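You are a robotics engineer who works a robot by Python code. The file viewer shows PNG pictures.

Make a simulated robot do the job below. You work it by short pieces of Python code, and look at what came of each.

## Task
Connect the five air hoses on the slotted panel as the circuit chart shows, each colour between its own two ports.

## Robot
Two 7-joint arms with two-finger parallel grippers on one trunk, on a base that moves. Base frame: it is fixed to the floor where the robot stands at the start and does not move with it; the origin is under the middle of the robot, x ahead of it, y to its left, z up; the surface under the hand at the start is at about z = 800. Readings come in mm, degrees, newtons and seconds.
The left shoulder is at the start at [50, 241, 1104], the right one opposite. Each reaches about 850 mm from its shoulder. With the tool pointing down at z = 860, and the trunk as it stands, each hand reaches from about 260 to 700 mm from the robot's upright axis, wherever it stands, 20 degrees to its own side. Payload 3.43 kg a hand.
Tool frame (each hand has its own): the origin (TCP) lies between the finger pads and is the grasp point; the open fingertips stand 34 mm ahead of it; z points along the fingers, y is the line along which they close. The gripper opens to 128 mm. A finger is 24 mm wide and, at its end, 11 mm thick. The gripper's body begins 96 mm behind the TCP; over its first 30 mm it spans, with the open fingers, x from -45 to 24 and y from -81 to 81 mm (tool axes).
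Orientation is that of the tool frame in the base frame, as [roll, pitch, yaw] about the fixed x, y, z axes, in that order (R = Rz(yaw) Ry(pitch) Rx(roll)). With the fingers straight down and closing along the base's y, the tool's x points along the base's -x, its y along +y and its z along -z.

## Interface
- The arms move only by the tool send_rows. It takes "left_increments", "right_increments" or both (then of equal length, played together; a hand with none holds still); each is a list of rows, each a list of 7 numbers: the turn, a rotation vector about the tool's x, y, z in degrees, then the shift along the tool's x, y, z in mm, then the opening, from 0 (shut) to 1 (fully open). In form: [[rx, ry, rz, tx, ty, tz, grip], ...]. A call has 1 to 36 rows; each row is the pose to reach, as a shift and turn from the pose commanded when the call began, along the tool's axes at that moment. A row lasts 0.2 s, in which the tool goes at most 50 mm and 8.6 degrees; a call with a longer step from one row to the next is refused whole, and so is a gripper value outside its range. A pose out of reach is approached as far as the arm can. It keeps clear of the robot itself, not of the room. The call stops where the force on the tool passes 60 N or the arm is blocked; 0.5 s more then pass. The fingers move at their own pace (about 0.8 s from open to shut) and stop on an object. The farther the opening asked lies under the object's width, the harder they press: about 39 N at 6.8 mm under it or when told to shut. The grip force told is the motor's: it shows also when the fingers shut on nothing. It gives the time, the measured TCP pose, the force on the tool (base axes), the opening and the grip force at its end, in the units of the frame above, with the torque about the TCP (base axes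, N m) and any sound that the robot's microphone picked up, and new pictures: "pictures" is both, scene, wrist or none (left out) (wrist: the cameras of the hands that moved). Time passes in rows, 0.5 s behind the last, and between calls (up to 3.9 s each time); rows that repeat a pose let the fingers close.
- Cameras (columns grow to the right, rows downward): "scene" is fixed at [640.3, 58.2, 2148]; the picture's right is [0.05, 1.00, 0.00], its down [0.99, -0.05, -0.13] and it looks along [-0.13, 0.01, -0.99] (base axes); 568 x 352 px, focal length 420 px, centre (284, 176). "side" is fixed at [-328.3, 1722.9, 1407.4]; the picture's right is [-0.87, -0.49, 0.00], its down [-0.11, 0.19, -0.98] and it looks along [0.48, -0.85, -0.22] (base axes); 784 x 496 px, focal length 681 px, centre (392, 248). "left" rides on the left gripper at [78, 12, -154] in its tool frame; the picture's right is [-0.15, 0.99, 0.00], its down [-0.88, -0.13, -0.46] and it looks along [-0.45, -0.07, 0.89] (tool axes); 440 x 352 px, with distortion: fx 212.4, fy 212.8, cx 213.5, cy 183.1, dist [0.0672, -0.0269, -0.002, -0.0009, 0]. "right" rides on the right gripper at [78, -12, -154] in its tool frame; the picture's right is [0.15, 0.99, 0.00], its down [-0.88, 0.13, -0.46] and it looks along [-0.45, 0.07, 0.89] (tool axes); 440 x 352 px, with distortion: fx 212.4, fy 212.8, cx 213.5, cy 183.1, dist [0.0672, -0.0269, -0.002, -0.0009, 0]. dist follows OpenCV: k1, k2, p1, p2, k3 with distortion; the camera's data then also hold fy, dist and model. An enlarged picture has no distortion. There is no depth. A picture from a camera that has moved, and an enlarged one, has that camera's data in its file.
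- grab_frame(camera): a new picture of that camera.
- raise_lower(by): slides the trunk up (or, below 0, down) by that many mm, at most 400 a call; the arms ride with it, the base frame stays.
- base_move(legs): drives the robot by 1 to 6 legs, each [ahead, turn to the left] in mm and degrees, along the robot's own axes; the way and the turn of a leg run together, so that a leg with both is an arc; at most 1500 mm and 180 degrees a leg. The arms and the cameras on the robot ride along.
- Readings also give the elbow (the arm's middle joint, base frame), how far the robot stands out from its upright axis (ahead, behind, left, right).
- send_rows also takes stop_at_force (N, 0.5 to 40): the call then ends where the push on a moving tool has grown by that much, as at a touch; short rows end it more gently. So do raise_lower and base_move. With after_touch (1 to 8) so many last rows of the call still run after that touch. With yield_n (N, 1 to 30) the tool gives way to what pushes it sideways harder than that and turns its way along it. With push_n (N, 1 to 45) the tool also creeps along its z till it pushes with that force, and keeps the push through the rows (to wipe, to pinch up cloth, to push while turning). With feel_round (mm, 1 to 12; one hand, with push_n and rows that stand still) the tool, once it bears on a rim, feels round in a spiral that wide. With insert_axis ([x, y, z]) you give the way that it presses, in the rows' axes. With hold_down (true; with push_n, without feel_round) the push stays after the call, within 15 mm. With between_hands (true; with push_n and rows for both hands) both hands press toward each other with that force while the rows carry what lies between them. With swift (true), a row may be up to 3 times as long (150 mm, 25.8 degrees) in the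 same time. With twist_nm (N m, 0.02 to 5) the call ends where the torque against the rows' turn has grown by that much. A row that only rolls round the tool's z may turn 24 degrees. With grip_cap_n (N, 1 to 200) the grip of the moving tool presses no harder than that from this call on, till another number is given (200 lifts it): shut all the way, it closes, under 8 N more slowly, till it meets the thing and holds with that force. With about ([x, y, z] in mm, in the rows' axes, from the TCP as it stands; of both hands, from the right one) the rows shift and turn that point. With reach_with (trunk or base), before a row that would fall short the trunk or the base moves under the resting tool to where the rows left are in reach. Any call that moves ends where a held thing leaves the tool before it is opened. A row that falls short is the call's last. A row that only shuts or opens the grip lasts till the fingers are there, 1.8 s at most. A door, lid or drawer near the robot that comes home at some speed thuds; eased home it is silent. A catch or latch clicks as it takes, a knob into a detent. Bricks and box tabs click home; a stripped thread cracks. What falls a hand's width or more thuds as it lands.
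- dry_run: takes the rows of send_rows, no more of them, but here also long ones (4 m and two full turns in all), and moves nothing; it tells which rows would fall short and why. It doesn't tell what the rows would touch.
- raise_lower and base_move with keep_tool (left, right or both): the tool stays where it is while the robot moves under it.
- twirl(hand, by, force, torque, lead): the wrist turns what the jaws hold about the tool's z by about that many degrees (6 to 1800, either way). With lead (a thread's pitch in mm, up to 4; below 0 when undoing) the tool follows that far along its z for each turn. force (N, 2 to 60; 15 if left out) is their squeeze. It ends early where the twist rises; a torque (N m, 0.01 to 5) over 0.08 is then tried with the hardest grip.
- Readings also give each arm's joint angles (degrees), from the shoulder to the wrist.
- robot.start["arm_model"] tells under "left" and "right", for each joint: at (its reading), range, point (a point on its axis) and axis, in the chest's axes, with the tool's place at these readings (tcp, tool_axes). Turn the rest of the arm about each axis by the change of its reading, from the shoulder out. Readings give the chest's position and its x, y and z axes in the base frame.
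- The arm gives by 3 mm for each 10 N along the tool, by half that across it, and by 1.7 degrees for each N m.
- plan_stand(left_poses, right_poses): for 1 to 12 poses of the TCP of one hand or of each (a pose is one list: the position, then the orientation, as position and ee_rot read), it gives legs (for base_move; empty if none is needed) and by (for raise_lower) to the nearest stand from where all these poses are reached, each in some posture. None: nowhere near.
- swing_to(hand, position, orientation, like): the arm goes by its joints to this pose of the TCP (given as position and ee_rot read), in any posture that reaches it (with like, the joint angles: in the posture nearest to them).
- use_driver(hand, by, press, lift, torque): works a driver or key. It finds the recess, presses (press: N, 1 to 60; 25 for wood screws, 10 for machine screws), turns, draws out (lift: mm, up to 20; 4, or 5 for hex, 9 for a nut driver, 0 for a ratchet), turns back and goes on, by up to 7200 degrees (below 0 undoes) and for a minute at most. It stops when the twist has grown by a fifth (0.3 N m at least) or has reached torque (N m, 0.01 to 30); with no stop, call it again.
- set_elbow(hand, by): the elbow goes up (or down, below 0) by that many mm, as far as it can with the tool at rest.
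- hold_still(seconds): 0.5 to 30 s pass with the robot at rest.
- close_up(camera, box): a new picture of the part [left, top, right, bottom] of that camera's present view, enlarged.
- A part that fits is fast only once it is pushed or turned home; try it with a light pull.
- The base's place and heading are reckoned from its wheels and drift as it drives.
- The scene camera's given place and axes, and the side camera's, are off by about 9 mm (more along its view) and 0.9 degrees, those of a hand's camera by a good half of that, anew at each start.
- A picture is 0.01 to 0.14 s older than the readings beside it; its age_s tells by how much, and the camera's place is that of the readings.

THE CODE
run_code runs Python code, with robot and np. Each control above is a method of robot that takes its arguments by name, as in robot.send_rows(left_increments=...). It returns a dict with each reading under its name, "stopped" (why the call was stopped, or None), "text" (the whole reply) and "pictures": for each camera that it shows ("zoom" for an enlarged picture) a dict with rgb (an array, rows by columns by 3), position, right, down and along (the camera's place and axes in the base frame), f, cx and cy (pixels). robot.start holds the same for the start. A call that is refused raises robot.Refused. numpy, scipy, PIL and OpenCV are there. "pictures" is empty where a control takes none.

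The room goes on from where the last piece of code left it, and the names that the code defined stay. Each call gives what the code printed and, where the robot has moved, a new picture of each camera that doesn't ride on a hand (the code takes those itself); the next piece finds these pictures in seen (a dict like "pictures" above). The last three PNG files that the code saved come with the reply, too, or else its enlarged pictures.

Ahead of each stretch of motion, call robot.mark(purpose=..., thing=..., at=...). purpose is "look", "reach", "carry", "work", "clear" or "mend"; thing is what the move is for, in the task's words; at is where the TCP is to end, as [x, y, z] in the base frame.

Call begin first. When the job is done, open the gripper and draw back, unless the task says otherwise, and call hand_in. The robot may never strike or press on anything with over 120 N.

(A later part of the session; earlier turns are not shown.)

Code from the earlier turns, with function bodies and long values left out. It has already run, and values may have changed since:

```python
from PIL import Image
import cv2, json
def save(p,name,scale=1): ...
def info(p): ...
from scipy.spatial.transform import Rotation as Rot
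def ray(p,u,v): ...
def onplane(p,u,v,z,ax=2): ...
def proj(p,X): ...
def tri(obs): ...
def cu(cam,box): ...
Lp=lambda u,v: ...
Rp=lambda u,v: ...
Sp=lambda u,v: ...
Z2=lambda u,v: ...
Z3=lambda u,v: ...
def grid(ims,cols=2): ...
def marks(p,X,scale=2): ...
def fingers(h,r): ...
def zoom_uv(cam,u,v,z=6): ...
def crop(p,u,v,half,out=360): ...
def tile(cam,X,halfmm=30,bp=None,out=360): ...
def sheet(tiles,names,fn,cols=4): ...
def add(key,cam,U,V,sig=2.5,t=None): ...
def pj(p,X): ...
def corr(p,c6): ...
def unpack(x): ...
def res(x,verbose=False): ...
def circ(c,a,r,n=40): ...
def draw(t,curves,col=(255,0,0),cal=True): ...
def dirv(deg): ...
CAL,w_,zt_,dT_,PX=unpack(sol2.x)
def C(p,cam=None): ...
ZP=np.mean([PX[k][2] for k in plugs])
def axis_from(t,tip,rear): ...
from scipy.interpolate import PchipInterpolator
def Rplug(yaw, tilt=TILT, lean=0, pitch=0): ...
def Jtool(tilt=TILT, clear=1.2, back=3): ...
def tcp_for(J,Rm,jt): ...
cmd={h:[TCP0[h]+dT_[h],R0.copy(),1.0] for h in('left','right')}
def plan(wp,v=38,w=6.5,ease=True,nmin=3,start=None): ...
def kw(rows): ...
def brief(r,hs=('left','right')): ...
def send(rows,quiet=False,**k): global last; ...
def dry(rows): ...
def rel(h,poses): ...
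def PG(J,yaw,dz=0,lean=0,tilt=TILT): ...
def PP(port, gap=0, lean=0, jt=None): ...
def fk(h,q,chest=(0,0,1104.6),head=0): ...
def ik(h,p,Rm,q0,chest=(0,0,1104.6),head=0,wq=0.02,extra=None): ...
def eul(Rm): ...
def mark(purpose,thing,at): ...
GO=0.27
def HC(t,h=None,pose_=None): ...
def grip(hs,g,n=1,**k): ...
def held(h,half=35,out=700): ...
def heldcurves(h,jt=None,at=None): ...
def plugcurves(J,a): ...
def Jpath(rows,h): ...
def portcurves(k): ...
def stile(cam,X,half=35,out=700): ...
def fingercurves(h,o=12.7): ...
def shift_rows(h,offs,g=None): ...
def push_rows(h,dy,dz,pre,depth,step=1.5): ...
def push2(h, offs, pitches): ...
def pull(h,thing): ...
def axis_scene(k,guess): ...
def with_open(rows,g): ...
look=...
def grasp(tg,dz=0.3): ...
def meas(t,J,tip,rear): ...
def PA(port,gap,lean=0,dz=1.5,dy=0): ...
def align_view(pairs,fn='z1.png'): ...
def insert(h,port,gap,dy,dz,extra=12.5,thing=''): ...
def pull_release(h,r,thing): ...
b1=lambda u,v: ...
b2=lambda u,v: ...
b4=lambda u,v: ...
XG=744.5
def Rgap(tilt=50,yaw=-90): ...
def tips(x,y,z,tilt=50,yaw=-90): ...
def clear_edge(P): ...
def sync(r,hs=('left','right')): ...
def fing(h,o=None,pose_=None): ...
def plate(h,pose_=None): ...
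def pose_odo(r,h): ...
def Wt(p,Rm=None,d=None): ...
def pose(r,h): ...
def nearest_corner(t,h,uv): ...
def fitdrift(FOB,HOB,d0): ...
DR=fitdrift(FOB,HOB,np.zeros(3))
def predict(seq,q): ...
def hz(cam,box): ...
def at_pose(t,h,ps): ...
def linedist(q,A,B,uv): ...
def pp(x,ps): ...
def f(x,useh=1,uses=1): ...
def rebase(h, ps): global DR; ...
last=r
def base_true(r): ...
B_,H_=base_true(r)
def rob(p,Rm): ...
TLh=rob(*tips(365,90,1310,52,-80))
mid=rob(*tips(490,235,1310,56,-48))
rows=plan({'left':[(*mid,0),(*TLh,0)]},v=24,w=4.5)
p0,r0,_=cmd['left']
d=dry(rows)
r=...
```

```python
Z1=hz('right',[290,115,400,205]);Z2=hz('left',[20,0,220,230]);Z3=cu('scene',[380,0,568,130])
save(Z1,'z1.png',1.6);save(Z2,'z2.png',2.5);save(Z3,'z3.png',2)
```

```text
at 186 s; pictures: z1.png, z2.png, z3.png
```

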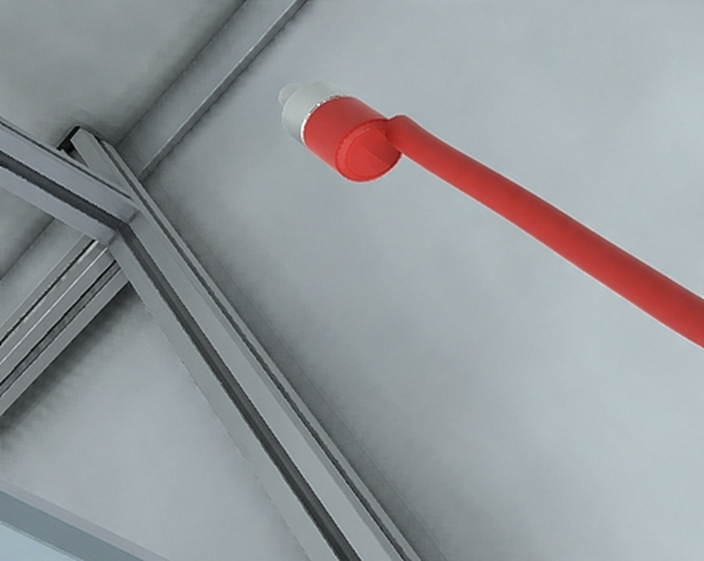

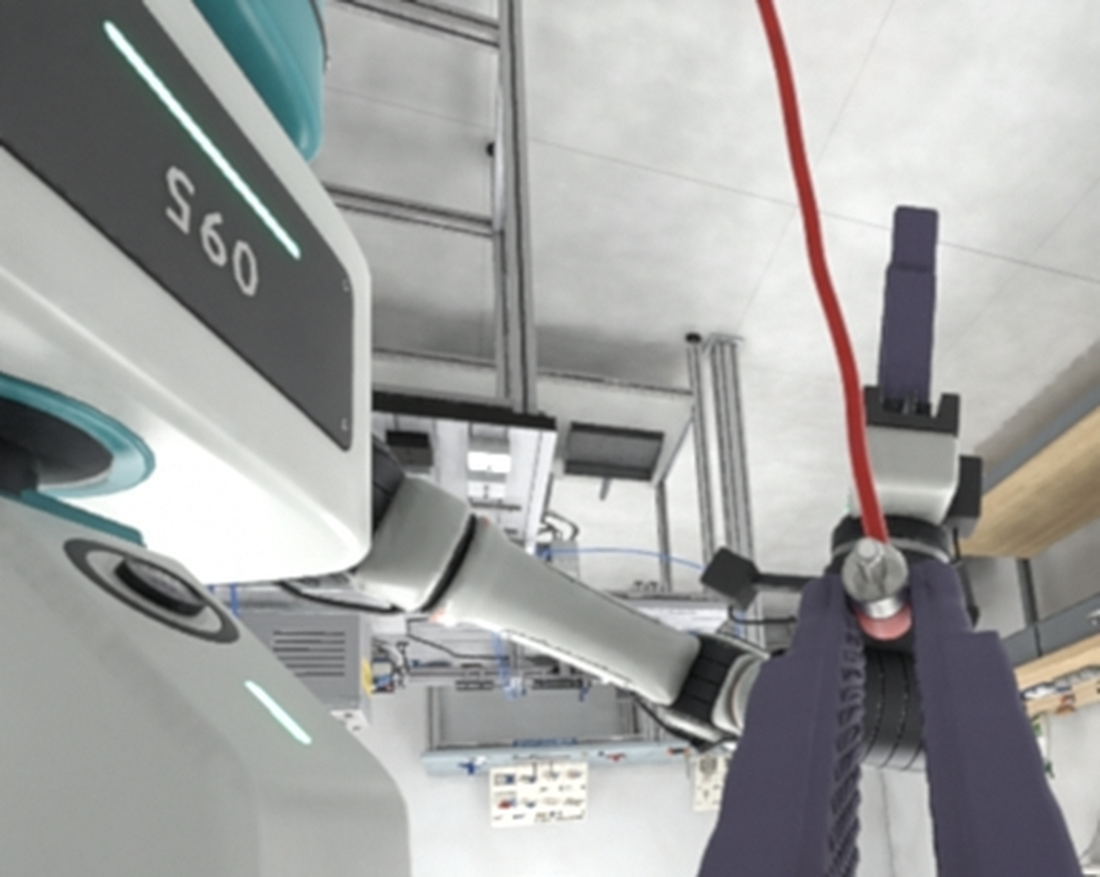

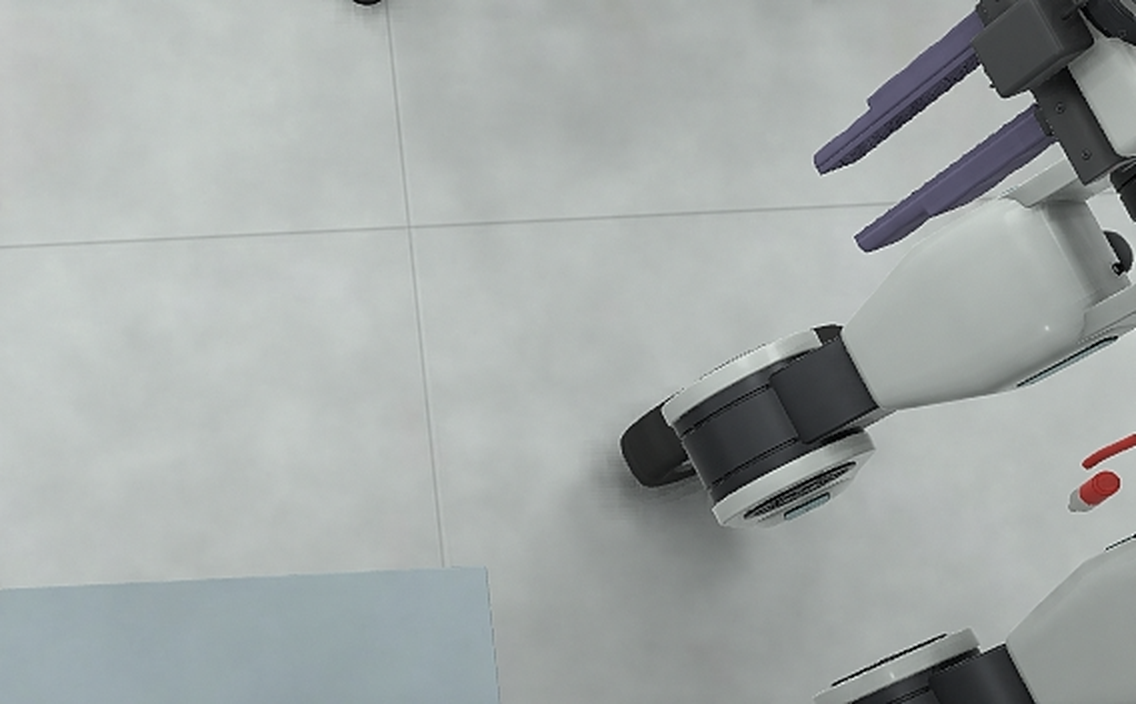

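```python
print('station foot',onplane(C(Z3,'scene'),367/2,3/2,10))
q=HC(Z2)
for z in (780,850,900): print(z,onplane(q,553/2.5,420/2.5,z),onplane(q,375/2.5,398/2.5,z))
def sim(legs,b,h):
    P=[np.r_[b[:2],h]]
    for s,t in legs:
        for i in range(40):
            x,y,a=P[-1];am=np.radians(a+t/80);P.append(np.array([x+s/40*np.cos(am),y+s/40*np.sin(am),a+t/40]))
    return np.array(P)
B_,H_=base_true(last)
legs=[[0,-42],[1192,31],[0,80.3]]
P=sim(legs,B_,H_);print(P[40::5][:9].round(0),P[-1])
def ptrack(P,v):
    a=np.radians(P[:,2]);return np.c_[P[:,0]+v[0]*np.cos(a)-v[1]*np.sin(a),P[:,1]+v[0]*np.sin(a)+v[1]*np.cos(a)]
e=ptrack(P,(285,-408));print('right elbow',e[::10].round(0).tolist())
e=ptrack(P,(245,458));print('left elbow',e[::10].round(0).tolist())
e=ptrack(P,(383,-10));print('hose end',e[::10].round(0).tolist())
e=ptrack(P,(0,245));print('left wheel',e[::10].round(0).tolist())
```

```text
station foot [-559.87  867.48   10.  ]
780 [-543.78  842.68  780.  ] [-540.47 1038.98  780.  ]
850 [-420.37  855.77  850.  ] [-417.47 1028.6   850.  ]
900 [-332.23  865.13  900.  ] [-329.6  1021.19  900.  ]
[[ 104. 1171. -111.]
 [  55. 1030. -107.]
 [  15.  887. -104.]
 [ -15.  741. -100.]
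 [ -35.  593.  -96.]
 [ -45.  444.  -92.]
 [ -45.  296.  -88.]
 [ -35.  147.  -84.]
 [ -15.   -1.  -80.]] [-14.67  -0.71   0.01]
right elbow [[-177.0, 760.0], [-247.0, 818.0], [-305.0, 888.0], [-350.0, 967.0], [-380.0, 1053.0], [-448.0, 705.0], [-470.0, 351.0], [-443.0, -3.0], [-369.0, -350.0], [-227.0, -451.0], [-60.0, -496.0], [113.0, -482.0], [270.0, -409.0]]
left elbow [[619.0, 1104.0], [598.0, 1011.0], [561.0, 923.0], [508.0, 844.0], [442.0, 776.0], [403.0, 541.0], [396.0, 303.0], [421.0, 66.0], [478.0, -165.0], [505.0, 14.0], [468.0, 191.0], [373.0, 345.0], [230.0, 457.0]]
hose end [[230.0, 809.0], [162.0, 792.0], [92.0, 788.0], [23.0, 796.0], [-44.0, 818.0], [-84.0, 517.0], [-84.0, 213.0], [-42.0, -88.0], [40.0, -380.0], [167.0, -338.0], [272.0, -255.0], [342.0, -142.0], [368.0, -11.0]]
left wheel [[333.0, 1257.0], [345.0, 1214.0], [349.0, 1170.0], [345.0, 1125.0], [332.0, 1082.0], [253.0, 829.0], [209.0, 568.0], [200.0, 304.0], [227.0, 41.0], [198.0, 121.0], [143.0, 187.0], [69.0, 229.0], [-15.0, 244.0]]
at 186 s; pictures: none, as the robot has not moved
```

```python
mark('carry','red hose to the front of the table',[335,260,835])
r=robot.base_move(legs=legs);last=r;sync(r);brief(r);print(r.get('heard'),base_true(r))
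Lv=robot.grab_frame(camera='left')['pictures']['left'];Rv_=robot.grab_frame(camera='right')['pictures']['right']
Image.fromarray(grid([cv2.resize(x['rgb'],None,fx=1.8,fy=1.8) for x in(Lv,Rv_)])).save('z1.png')
```

```text
t 226.3 stopped: None base [-44.9, -6.6, -2.7] chest [-44.5, -5.3, 1107.2]
left pos [ 346.37   93.99 1330.1 ] err [0. 0. 0.] roterr [0. 0. 0.] F [0.1, 0.2, 0.4] Tq [0.01, -0.02, 0.02] open 12.7 gf 38.6 
    q [122.1, 46.6, -59.0, 89.4, 135.3, -89.1, -8.9] elbow [213.1, 435.2, 1235.0]
right pos [ 407.47 -154.19 1061.6 ] err [0. 0. 0.] roterr [0. 0. 0.] F [0.5, -0.3, -0.5] Tq [-0.01, -0.03, -0.01] open 34.5 gf 0.1 
    q [115.6, 36.7, -85.5, 106.8, -74.0, 99.3, -108.2] elbow [216.5, -432.4, 1220.9]
None (array([-13.85, -10.08,   0.  ]), np.float64(-1.0891891525520072))
at 227 s; pictures: scene, side, z1.png
```

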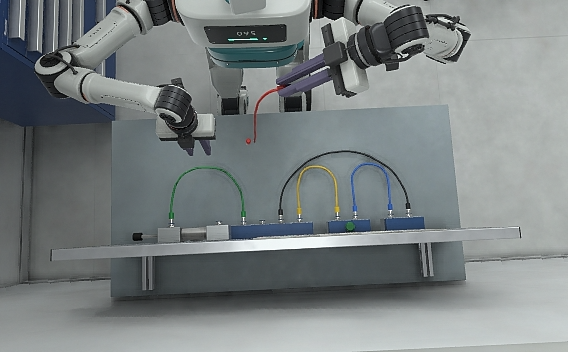

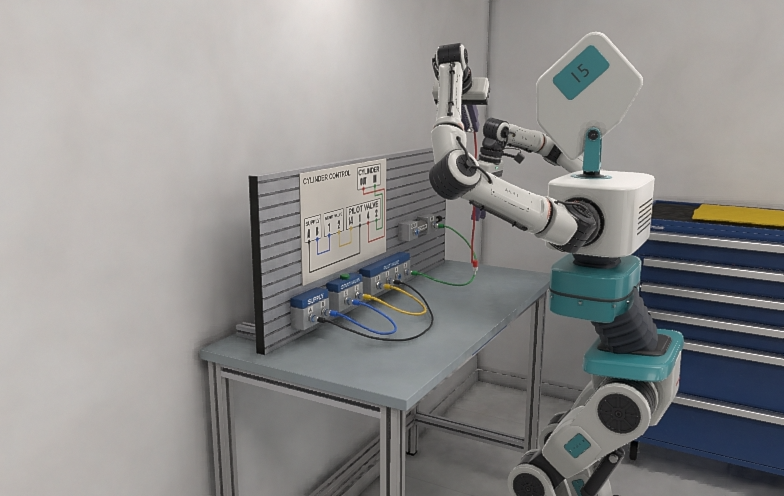

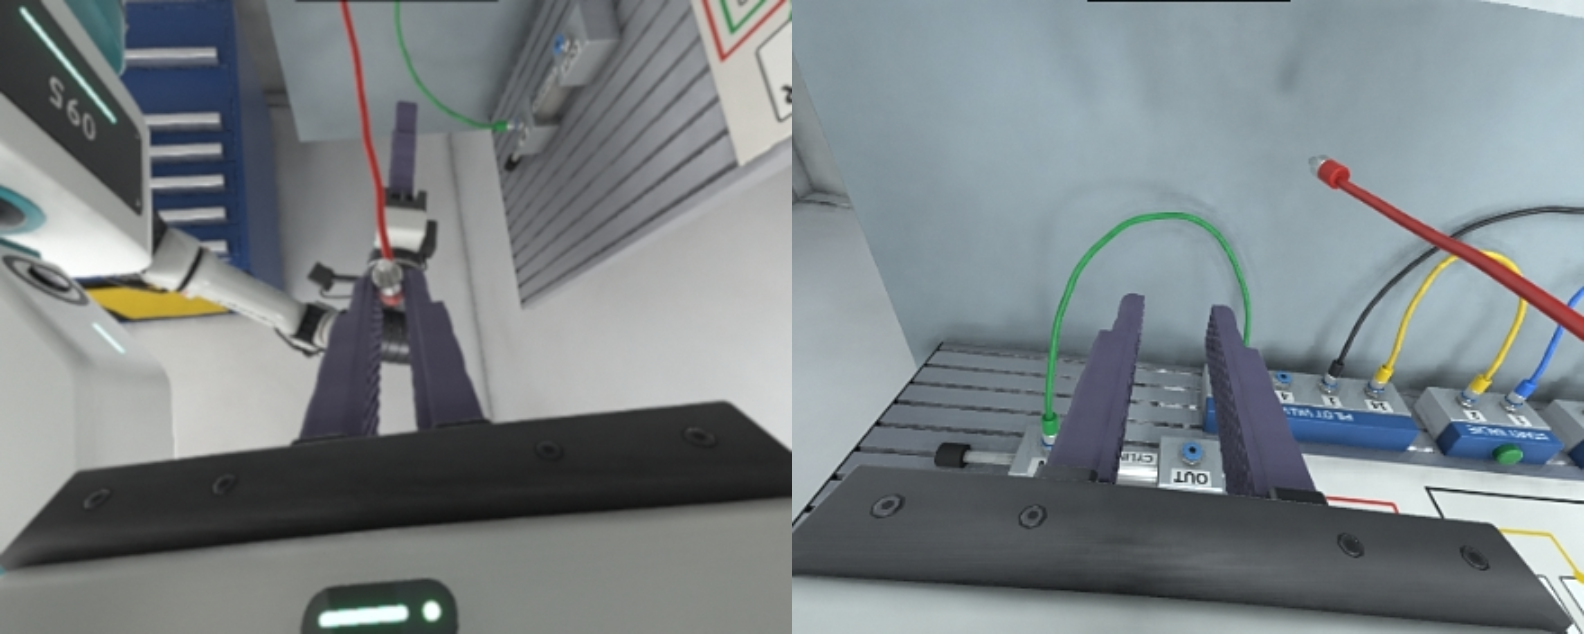

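```python
fl=stile('scene',cmd['left'][0]+34*cmd['left'][1][:,2],50);fr=stile('scene',cmd['right'][0]+34*cmd['right'][1][:,2],50)
t1=look('right',PX['OUT'],0,45);t2=look('right',PX['P4'],0,45)
sheet([draw(fl,fing('left'),cal=False),draw(fr,fing('right'),cal=False),draw(t1,portcurves('OUT'),cal=False),draw(t2,portcurves('P4'),cal=False)],['fl','fr','OUT','P4'],'z1.png',2)
```

```text
at 233 s; pictures: z1.png
```

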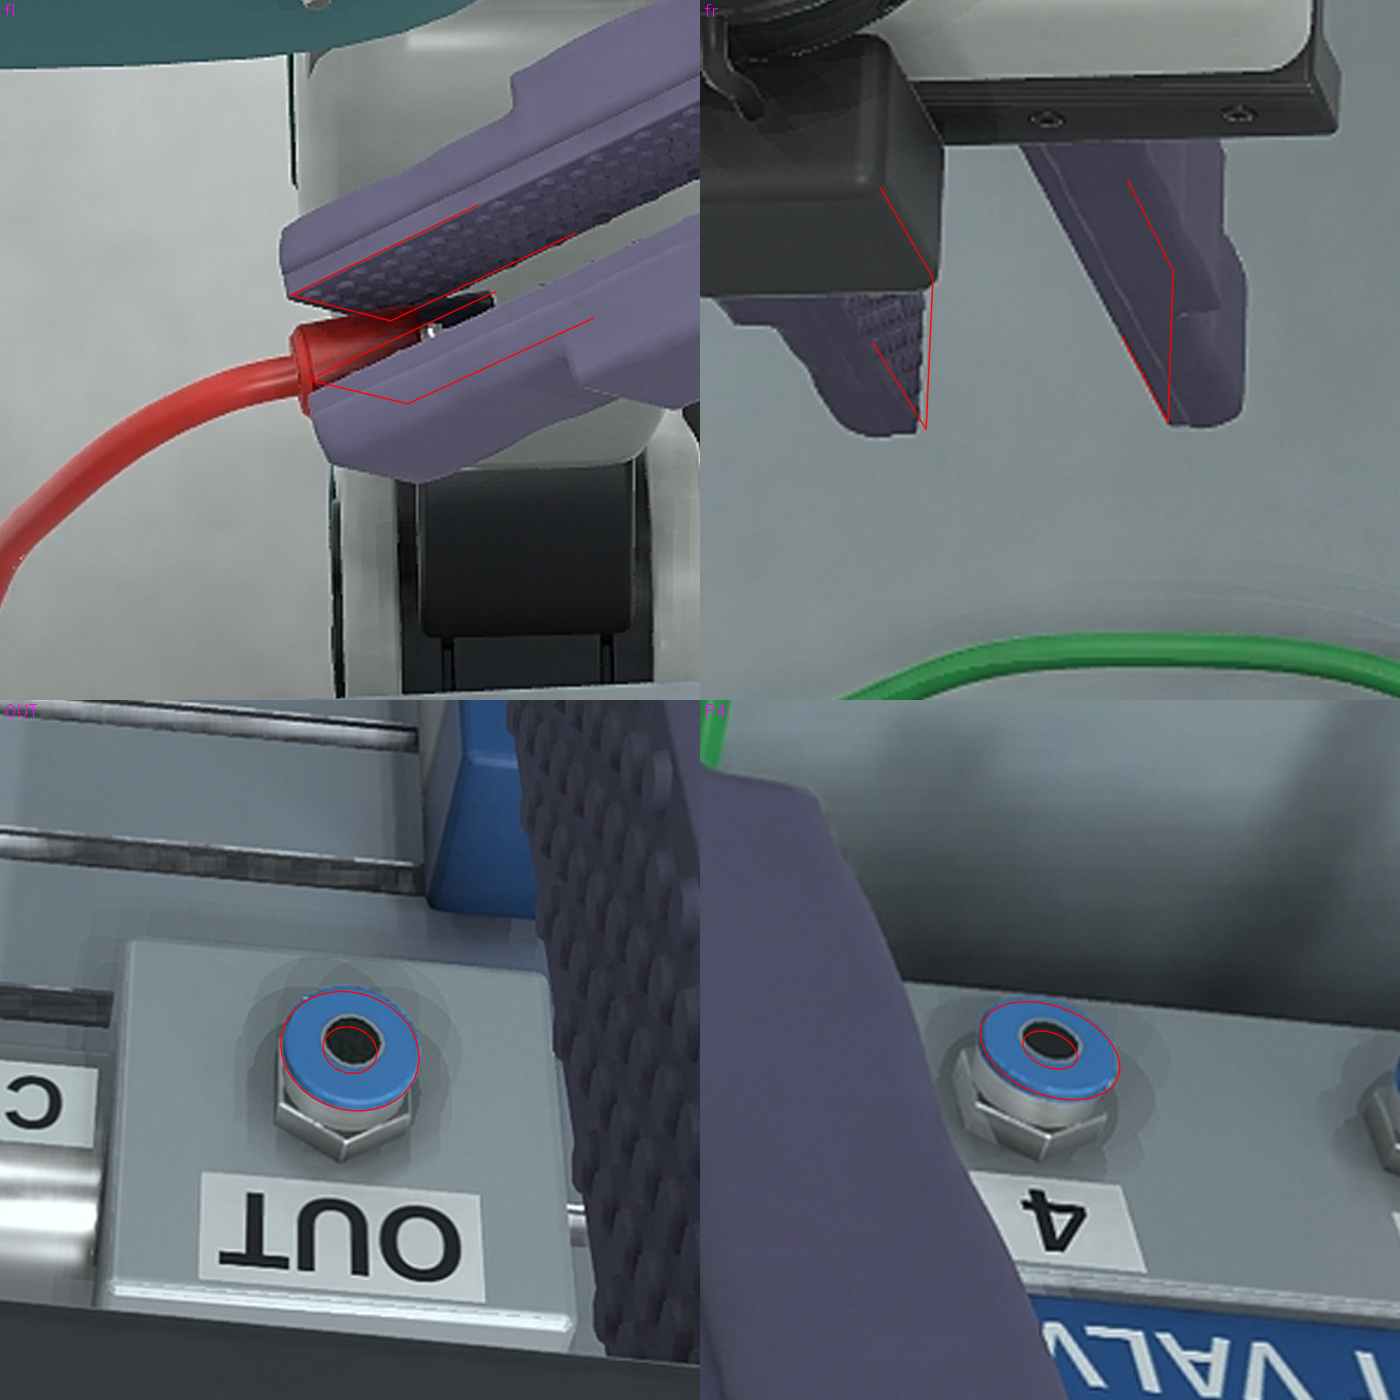

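```python
DR=DR+[0.9,0,0];sync(last);B_,H_=base_true(last);CH=Wt(last['chest position']);HD=H_
for yend in (385,300,240):
    y0=yend-370
    sq=[tips(338,y0+20,1240,51,-86),tips(338,y0+110,1120,50,-90),tips(336,y0+260,940,50,-90),tips(335,yend,813,50,-90),tips(335,yend+15,870,40,-75),PG([335,yend,880],0,tilt=15),PG([335,yend+8,860],75),PG([335,yend+8,ZP],90)]
    sr=[tips(420,-260,1060,10,-10),tips(400,-280,1050,10,-30),tips(380,-260,1020,10,-60),PG([340,yend-440,930],-85),PG([340,yend-440,930],-90),PG([340,yend-440,930],-90),PG([340,yend-430,860],-90),PG([335,yend-424,ZP],-90)]
    print(yend,end=' ');dry({'left':rel('left',sq),'right':rel('right',sr)})
    q=np.array(last['left_joint angles'])
    for p,Rm in sq:
        q,e=ik('left',p,Rm,q,CH,HD,wq=0.01,extra=lambda q,P:[0.03*(q[2]+90),0.03*(q[0]-95)]);print('   ',q.round(0),round(e,1))
```

```text
385 every row is in reach
    [121.  51. -69. 102. 139. -77. -14.] 0.0
    [110.  72. -76. 114. 142. -77. -37.] 0.0
    [ 94.  95. -92. 109. 139. -79. -79.] 0.0
    [  81.   91. -104.   84.  143.  -80. -111.] 0.0
    [ 90. 104. -95. 101. 129. -77. -83.] 0.0
    [ 96. 101. -88. 135.  86. -84.  35.] 0.0
    [ 94.  86. -91. 128.  83. -97. 118.] 0.0
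    [ 89.  83. -96. 125.  78. -91. 134.] 0.0
300 every row is in reach
    [121.  38. -69. 101. 132. -70.  -6.] 0.0
    [110.  60. -76. 118. 136. -67. -25.] 0.0
    [ 93.  89. -92. 121. 136. -67. -67.] 0.0
    [  81.   91. -104.  101.  140.  -68. -101.] 0.0
    [ 90. 103. -95. 117. 125. -67. -70.] 0.0
    [ 96.  87. -88. 142.  84. -86.  56.] 2.2
    [ 94.  71. -91. 133.  86. -98. 137.] 0.0
    [ 88.  69. -96. 130.  80. -93. 152.] 0.0
240 left hand would fall short: row 6, 7 (row 6: joint 4 at its end (1 is at the shoulder); short by 18.0 mm and 34.0 degrees; another posture of the arm reaches the last pose; with reach_with the robot looks for a place from which the rows are in reach)
    [121.  28. -69.  97. 127. -67.  -1.] 0.0
    [110.  50. -76. 117. 130. -61. -17.] 0.0
    [ 93.  82. -92. 126. 131. -58. -57.] 0.0
    [  81.   89. -104.  110.  137.  -59.  -93.] 0.0
    [ 89. 100. -96. 126. 120. -60. -59.] 0.0
    [ 96.  72. -88. 142.  85. -89.  71.] 9.3
    [ 94.  59. -91. 133.  88. -99. 149.] 0.0
    [ 88.  58. -96. 129.  82. -95. 163.] 0.0
at 240 s; pictures: scene, side
```

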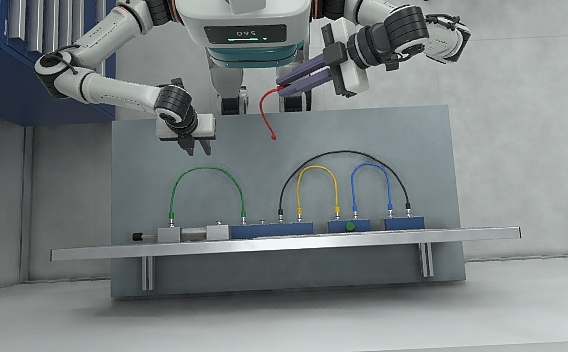

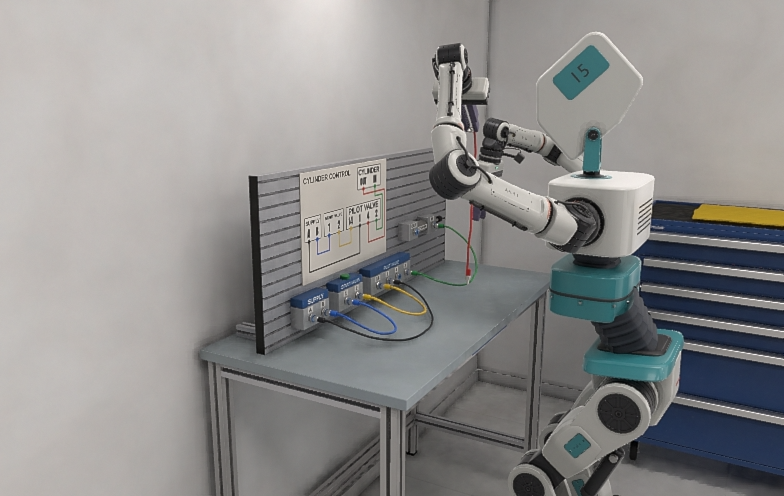

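```python
YW=-95
wl=[(*tips(332,40,1235,51,-88),0),(*tips(340,105,1125,50,-93),0),(*tips(354,250,945,50,YW),0),(*tips(364,355,835,50,YW),0),(*tips(365,365,820,50,YW),0)]
wr=[(*tips(400,-200,1030,10,-8),GO),(*tips(385,-230,1025,10,-25),GO),(*tips(360,-215,1005,10,-58),GO),(*tips(345,-185,985,10,-82),GO),(*tips(343,-180,982,10,-85),GO)]
rows=plan({'left':wl,'right':wr},v=26,w=5);print(len(rows['left']))
d=dry(rows)
sq=[x[:2] for x in wl]+[tips(365,365,813,50,YW),tips(367,385,865,40,-80),PG([375,375,880],0,tilt=15),PG([366,372,860],70),PG([366,372,ZP],85),PG([400,250,900],60),PG([470,80,910],25),PA('P4',20,-10),PA('P4',-24,-10)]
d2=dry({'left':rel('left',sq)})
if 'every row' in d['text']:
    mark('carry','lay the red hose on the table to grip it the right way round',tips(365,365,813,50,YW)[0])
    r=send(rows)
    V1=cu('scene',[200,90,440,240]);save(V1,'z1.png',2.5)
```

```text
26
every row is in reach
every row is in reach
t 250.0 stopped: None base [-44.9, -6.6, -2.7] chest [-44.5, -5.3, 1107.2]
left pos [366.26 389.94 843.4 ] err [-1.01 -1.    1.55] roterr [0.33 0.3  0.03] F [-0.1, -0.2, -0.3] Tq [0.01, -0.01, 0.0] open 12.7 gf 38.4 
    q [56.5, 83.6, -73.4, 79.7, 138.7, -85.1, -107.9] elbow [81.8, 535.2, 1084.9]
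right pos [ 342.97 -176.44 1015.2 ] err [ 0.49 -2.32 -0.28] roterr [-0.07 -0.3   0.06] F [-0.2, 0.0, 1.6] Tq [0.01, 0.03, 0.02] open 34.5 gf 0.1 
    q [120.1, 36.0, -95.9, 116.0, -66.3, 99.8, -17.9] elbow [210.6, -426.6, 1237.2]
at 250 s; pictures: scene, side, z1.png
```

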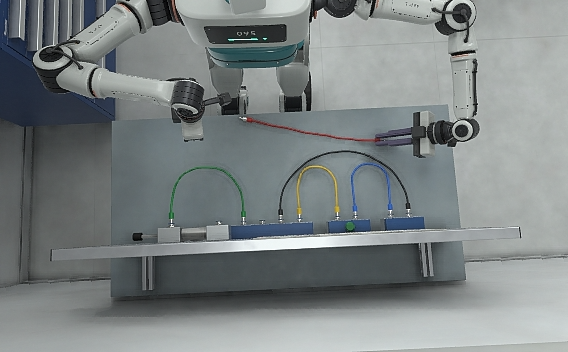

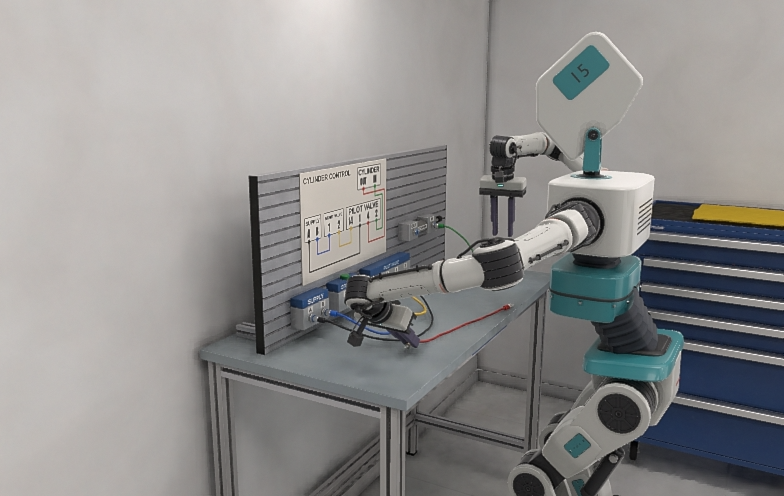

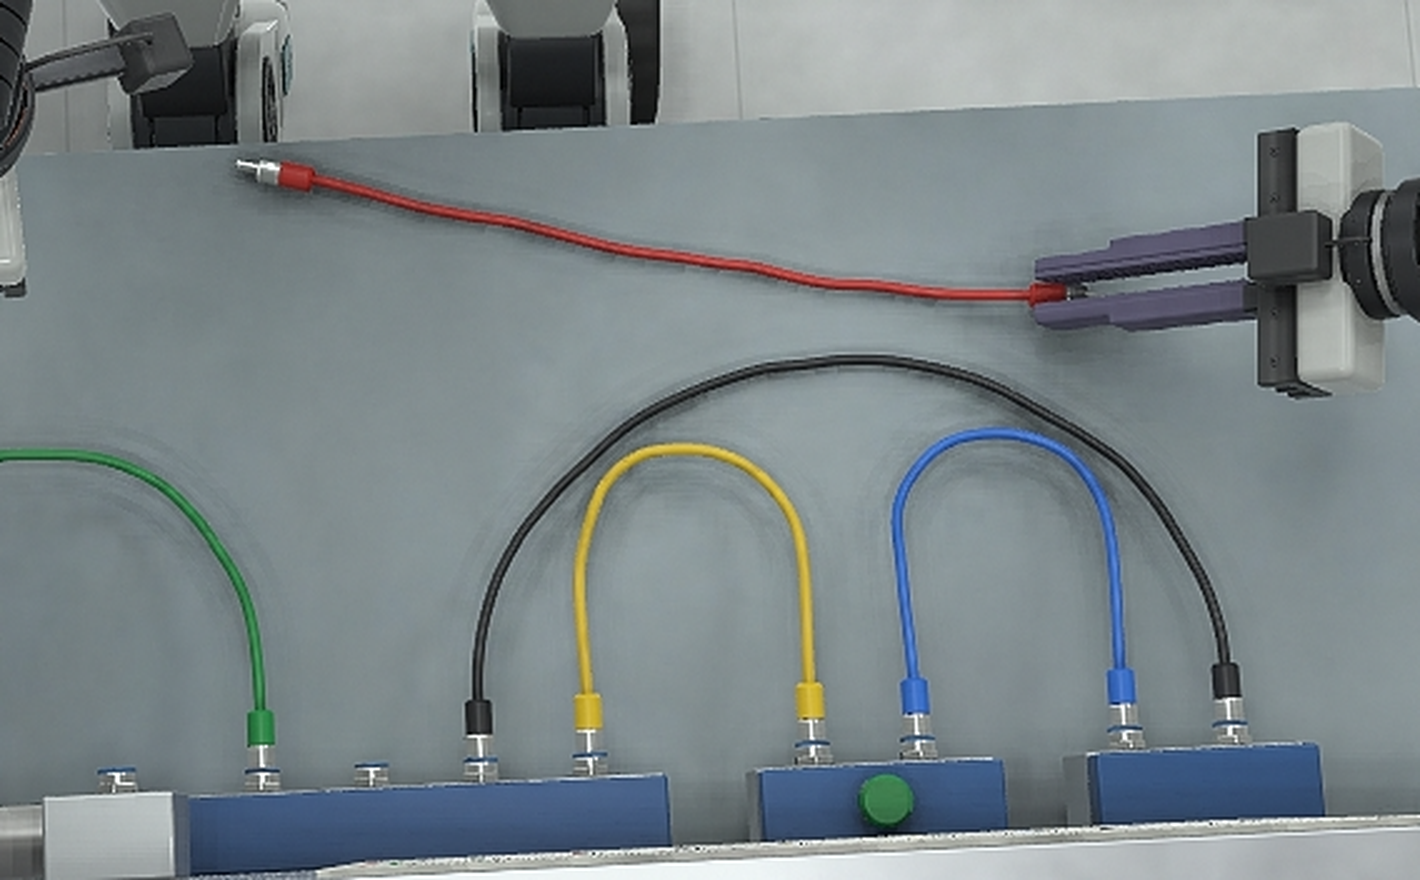

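```python
cV=C(V1,'scene')
Jr0=onplane(cV,279/2.5,174/2.5,ZP);print(Jr0)
s1=stile('scene',Jr0,35);s2=stile('side',Jr0,35)
sheet([s1,s2],['scene','side'],'z1.png',2)
sq=[PG(Jr0+[10,-20,0],-100,70),PG(Jr0,-105,20),PG(Jr0,-105),PG(Jr0+[20,0,40],-100),PG([430,-120,950],-50),PA('OUT',25,15),PA('OUT',-24,15)]
d=dry({'right':rel('right',sq)})
```

```text
[271.57 -47.26 809.54]
every row is in reach
at 251 s; pictures: scene, side, z1.png
```

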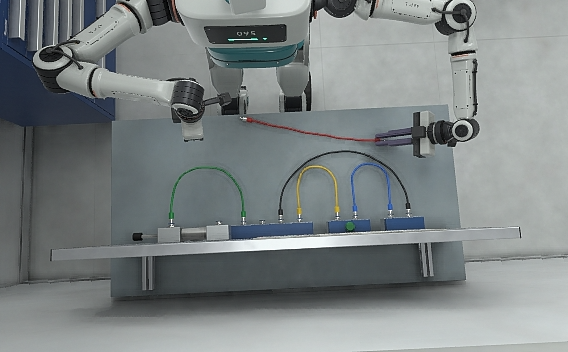

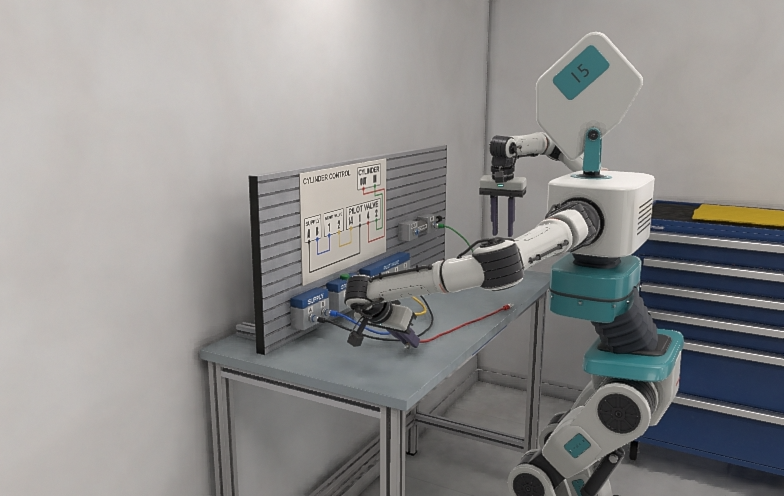

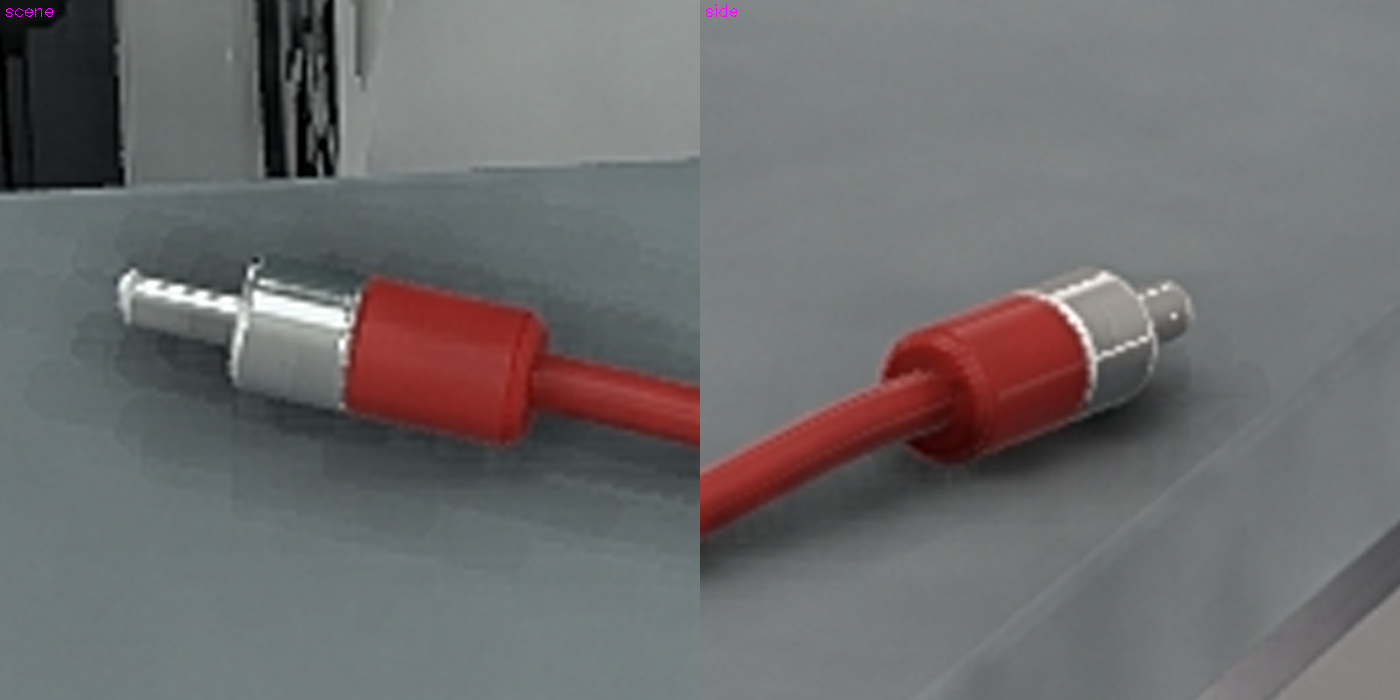

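```python
JRr,yr=meas(s1,(354,342),(120,295),(538,381))
wl=[(*tips(365,365,816,50,YW),0),(*tips(365,365,812.6,50,YW),0)]
wr=[(*PG(JRr+[6,-12,0],yr+4,70),GO),(*PG(JRr,yr,20),GO)]
rows=plan({'left':wl,'right':wr},v=32,w=6);print(len(rows['left']))
d=dry(rows)
if 'every row' in d['text']:
    mark('reach','free plug of the red hose',PG(JRr,yr)[0])
    r=send(rows)
    tr=look('right',JRr,yr)
    sheet([draw(tr,plugcurves(JRr,dirv(yr)),cal=False),stile('side',cmd['left'][0]+34*cmd['left'][1][:,2],40)],['R','side L'],'z1.png',2)
```

```text
J [270.77 -46.83 809.54] yaw -104.9 len 42.9
10
every row is in reach
t 252.9 stopped: None base [-44.9, -6.6, -2.7] chest [-44.5, -5.3, 1107.1]
left pos [365.94 390.63 834.4 ] err [-1.33 -0.31 -0.05] roterr [0.33 0.3  0.23] F [-0.3, 0.0, -1.0] Tq [0.01, 0.03, 0.01] open 12.7 gf 38.9 
    q [55.7, 83.3, -73.7, 79.3, 138.8, -84.5, -108.8] elbow [82.3, 535.6, 1079.6]
right pos [270.78 -39.21 857.2 ] err [-2.09 -0.34 -2.02] roterr [-0.27 -0.23  0.12] F [-0.2, -0.1, 0.1] Tq [0.02, -0.02, -0.01] open 34.5 gf 0.1 
    q [107.3, 6.7, -107.5, 116.2, -75.9, 78.1, 27.2] elbow [289.9, -282.7, 1195.4]
at 253 s; pictures: scene, side, z1.png
```

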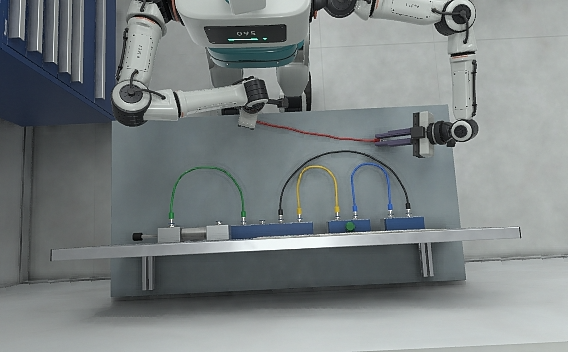

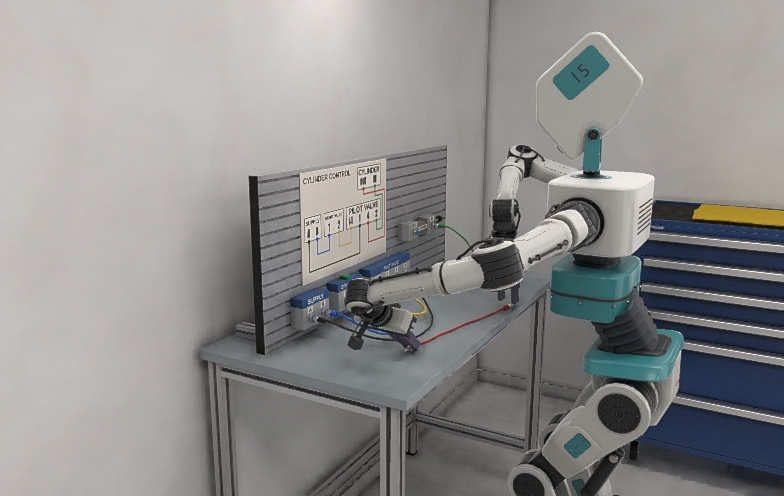

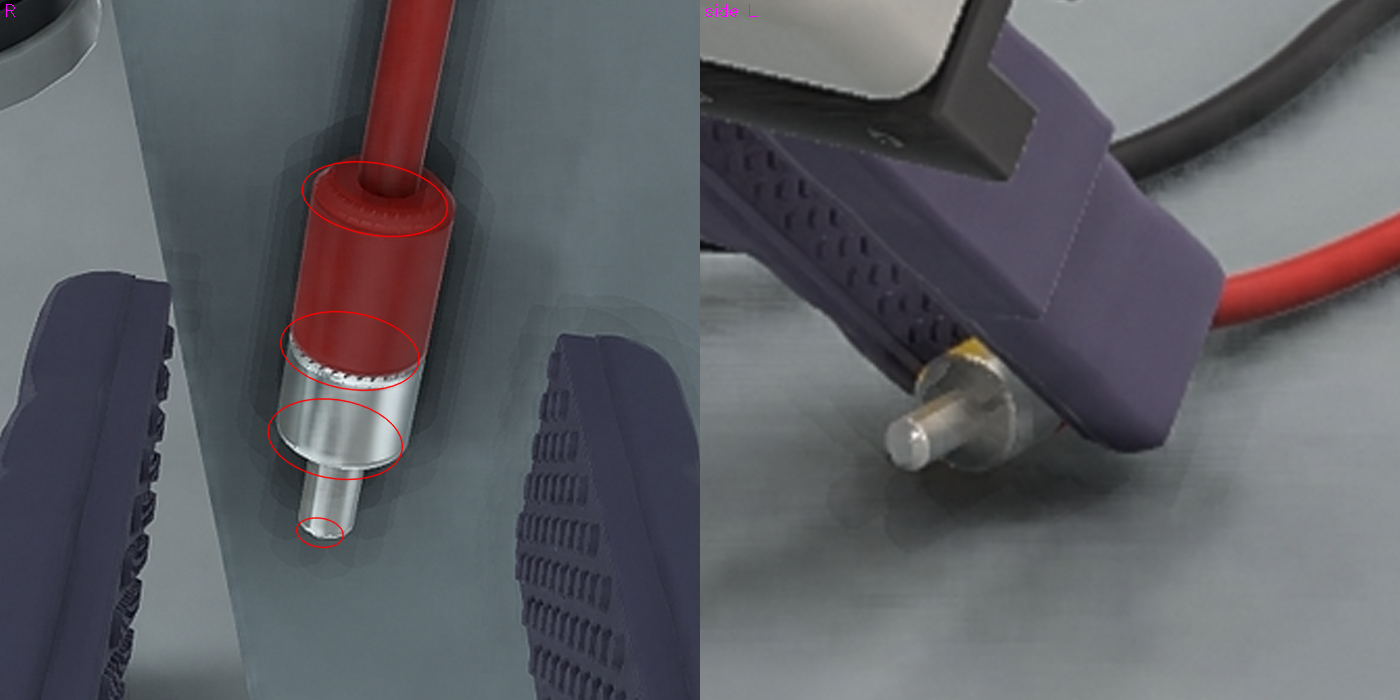

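```python
JRr2=JRr+0.8*np.array([np.cos(np.radians(yr+90)),np.sin(np.radians(yr+90)),0])+[0.1,0.5,0]
r=grasp({'right':(JRr2,yr)},0.6)
if not r['stopped'] and 11<r['right_opening']<14:
    mark('clear','first plug of the red hose',cmd['left'][0]+[0,10,40])
    r=grip(('left',),GO,quiet=True)
    JLr=np.array([366,376,ZP])
    wl=[(*tips(367,378,850,44,-88),GO),(*PG([378,380,878],-5,tilt=18),GO),(*PG([368,377,868],62),GO),(*PG(JLr,85,35),GO)]
    rows=plan({'left':wl},v=36,w=7.2);print(len(rows['left']))
    d=dry(rows)
    if 'every row' in d['text']:
        mark('reach','first plug of the red hose, from the hose side',PG(JLr,85)[0])
        r=send(rows)
        tl=look('left',JLr,85,45)
        sheet([draw(tl,plugcurves(JLr,dirv(85)),cal=False)],['L'],'z2.png',1)
```

```text
t 254.3 stopped: None base [-44.9, -6.6, -2.7] chest [-44.5, -5.3, 1107.1]
right pos [272.96 -41.95 839.1 ] err [-0.79 -3.38 -0.72] roterr [-0.17 -0.26  0.12] F [0.4, 0.8, 0.0] Tq [-0.01, 0.0, -0.03] open 34.5 gf 0.0 
    q [105.5, 6.4, -109.6, 115.8, -78.4, 76.7, 27.3] elbow [289.4, -279.6, 1183.3]
t 255.1 stopped: None base [-44.9, -6.6, -2.7] chest [-44.5, -5.3, 1107.1]
right pos [272.96 -41.85 839.1 ] err [-0.79 -3.28 -0.72] roterr [-0.17 -0.26  0.12] F [0.1, 0.3, -0.1] Tq [0.01, 0.03, 0.01] open 13.0 gf 39.1 
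    q [105.5, 6.3, -109.6, 115.8, -78.4, 76.6, 27.4] elbow [289.4, -279.6, 1183.3]
448
Traceback (most recent call last):
  File "code78", line 10, in <module>
    d=dry(rows)
  File "code12", line 72, in dry
    r=robot.dry_run(**kw(rows));print(r['text']);return r
Refused: the rows must be a list of 1 to 36 entries
at 256 s; pictures: scene, side, z1.png
```

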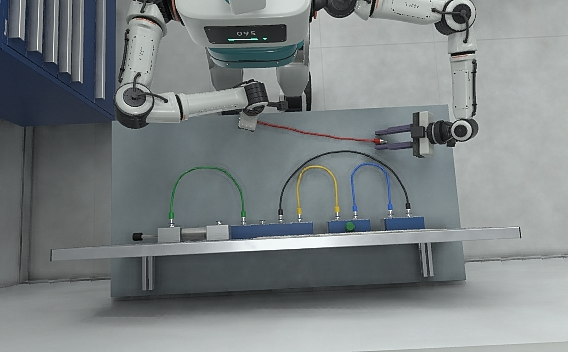

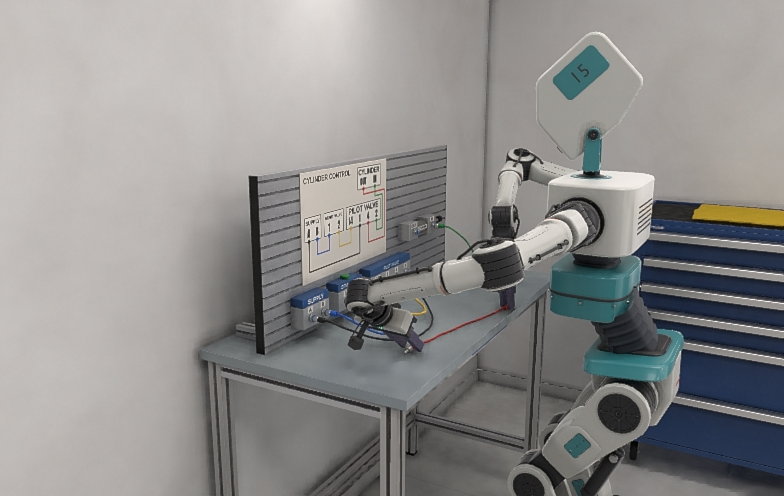

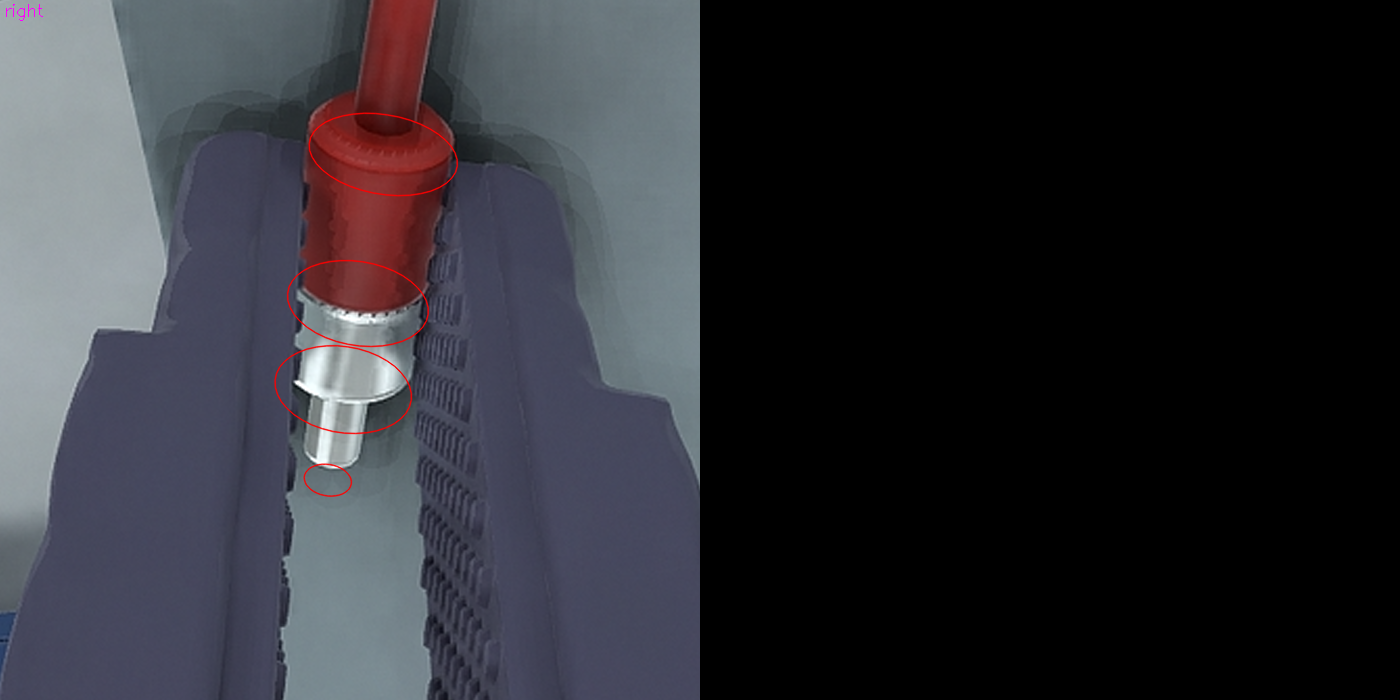

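```python
mark('mend','grip the red plug 3 mm farther back',cmd['right'][0]-3*dirv(yr))
x=shift_rows('right',[[0,0,0],-3.2*dirv(yr)+[0,0,-0.2],-3.2*dirv(yr)+[0,0,-0.2],-3.2*dirv(yr)+[0,0,-0.2]]);x[:3,6]=0.17;x[3,6]=0
r=send({'right':x})
sheet([draw(held('right'),heldcurves('right'),cal=False)],['R'],'z1.png',1)
def plan(wp,v=38,w=6.5,ease=True,nmin=3,start=None):
    start=start or cmd
    hs=list(wp);K=len(wp[hs[0]]);D={}
    d=np.zeros(K)
    for h in hs:
        p0,r0,g0=start[h]
        P=[p0]+[np.asarray(x[0],float) for x in wp[h]];Rs=[r0]+[x[1] for x in wp[h]];G=[g0]+[x[2] for x in wp[h]]
        rv=[]
        for r_ in Rs:
            a=Rot.from_matrix(r0.T@r_).as_rotvec(degrees=True)
            if rv and np.linalg.norm(a)>90:
                b=a*(1-360/np.linalg.norm(a))
                if np.linalg.norm(b-rv[-1])<np.linalg.norm(a-rv[-1]):a=b
            rv.append(a)
        for i in range(K):
            ang=np.degrees(Rot.from_matrix(Rs[i].T@Rs[i+1]).magnitude())
            d[i]=max(d[i],np.linalg.norm(P[i+1]-P[i])/v,ang/w,0.3)
        D[h]=np.c_[np.array(rv),np.array(P),G]
    kn=np.r_[0,np.cumsum(d)]
    n=max(nmin,int(np.ceil(kn[-1]+(2 if ease else 0))))
    while n<80:
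        vel=np.ones(n)
        if ease: vel=np.minimum(1,np.minimum((np.arange(n)+0.7)/2.5,(n-np.arange(n)-0.4)/3))
        s=np.cumsum(vel)/vel.sum()*kn[-1];rows={};ok=True
        for h in hs:
            p0,r0,g0=start[h]
            Y=PchipInterpolator(kn,D[h])(np.minimum(s,kn[-1])) if K>1 else D[h][0]+np.outer(s/kn[-1],D[h][1]-D[h][0])
            r=np.c_[Y[:,:3],(Y[:,3:6]-p0)@r0,np.clip(Y[:,6],0,1)];rows[h]=r
            full=np.vstack([np.zeros(7),r]);rr=Rot.from_rotvec(full[:,:3],degrees=True)
            if np.linalg.norm(np.diff(full[:,3:6],axis=0),axis=1).max()>min(49,v*1.35) or np.degrees((rr[:-1].inv()*rr[1:]).magnitude()).max()>min(8.4,w*1.35): ok=False
        if ok: return rows
        n+=1
    raise ValueError('no plan')
sL=stile('scene',JLr,40)
wl=[(*tips(367,378,850,44,-88),GO),(*PG([378,380,878],-5,tilt=18),GO),(*PG([368,377,868],60),GO),(*PG(JLr,82,35),GO)]
rows=plan({'left':wl},v=36,w=7.2);print(len(rows['left']))
p0,r0,_=cmd['left']
print([ (p0+r0@x[3:6]+34*r0@Rot.from_rotvec(x[:3],degrees=True).apply([0,0,1])).round(0).tolist() for x in rows['left']])
d=dry(rows)
sheet([draw(sL,plugcurves(JLr,dirv(85)),cal=False)],['L'],'z2.png',1)
```

```text
t 257.7 stopped: None base [-44.9, -6.6, -2.7] chest [-44.5, -5.3, 1107.1]
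right pos [274.92 -36.99 839.2 ] err [ 0.35 -1.51 -0.42] roterr [-0.17 -0.26  0.12] F [-0.6, 0.0, -0.3] Tq [0.0, -0.05, -0.02] open 13.0 gf 39.2 
    q [105.3, 5.8, -109.4, 115.0, -78.2, 76.8, 27.2] elbow [293.1, -278.4, 1181.5]
28
[[365.0, 368.0, 822.0], [366.0, 376.0, 845.0], [368.0, 379.0, 853.0], [370.0, 380.0, 858.0], [372.0, 380.0, 861.0], [374.0, 381.0, 865.0], [375.0, 381.0, 867.0], [376.0, 381.0, 869.0], [377.0, 381.0, 871.0], [377.0, 381.0, 872.0], [377.0, 381.0, 873.0], [377.0, 380.0, 874.0], [377.0, 380.0, 874.0], [376.0, 380.0, 874.0], [376.0, 380.0, 874.0], [375.0, 380.0, 873.0], [374.0, 379.0, 873.0], [373.0, 379.0, 872.0], [372.0, 378.0, 871.0], [371.0, 377.0, 870.0], [370.0, 377.0, 868.0], [368.0, 376.0, 867.0], [367.0, 375.0, 865.0], [366.0, 375.0, 863.0], [366.0, 374.0, 856.0], [366.0, 374.0, 848.0], [366.0, 374.0, 843.0], [366.0, 374.0, 841.0]]
every row is in reach
at 258 s; pictures: scene, side, z1.png, z2.png
```

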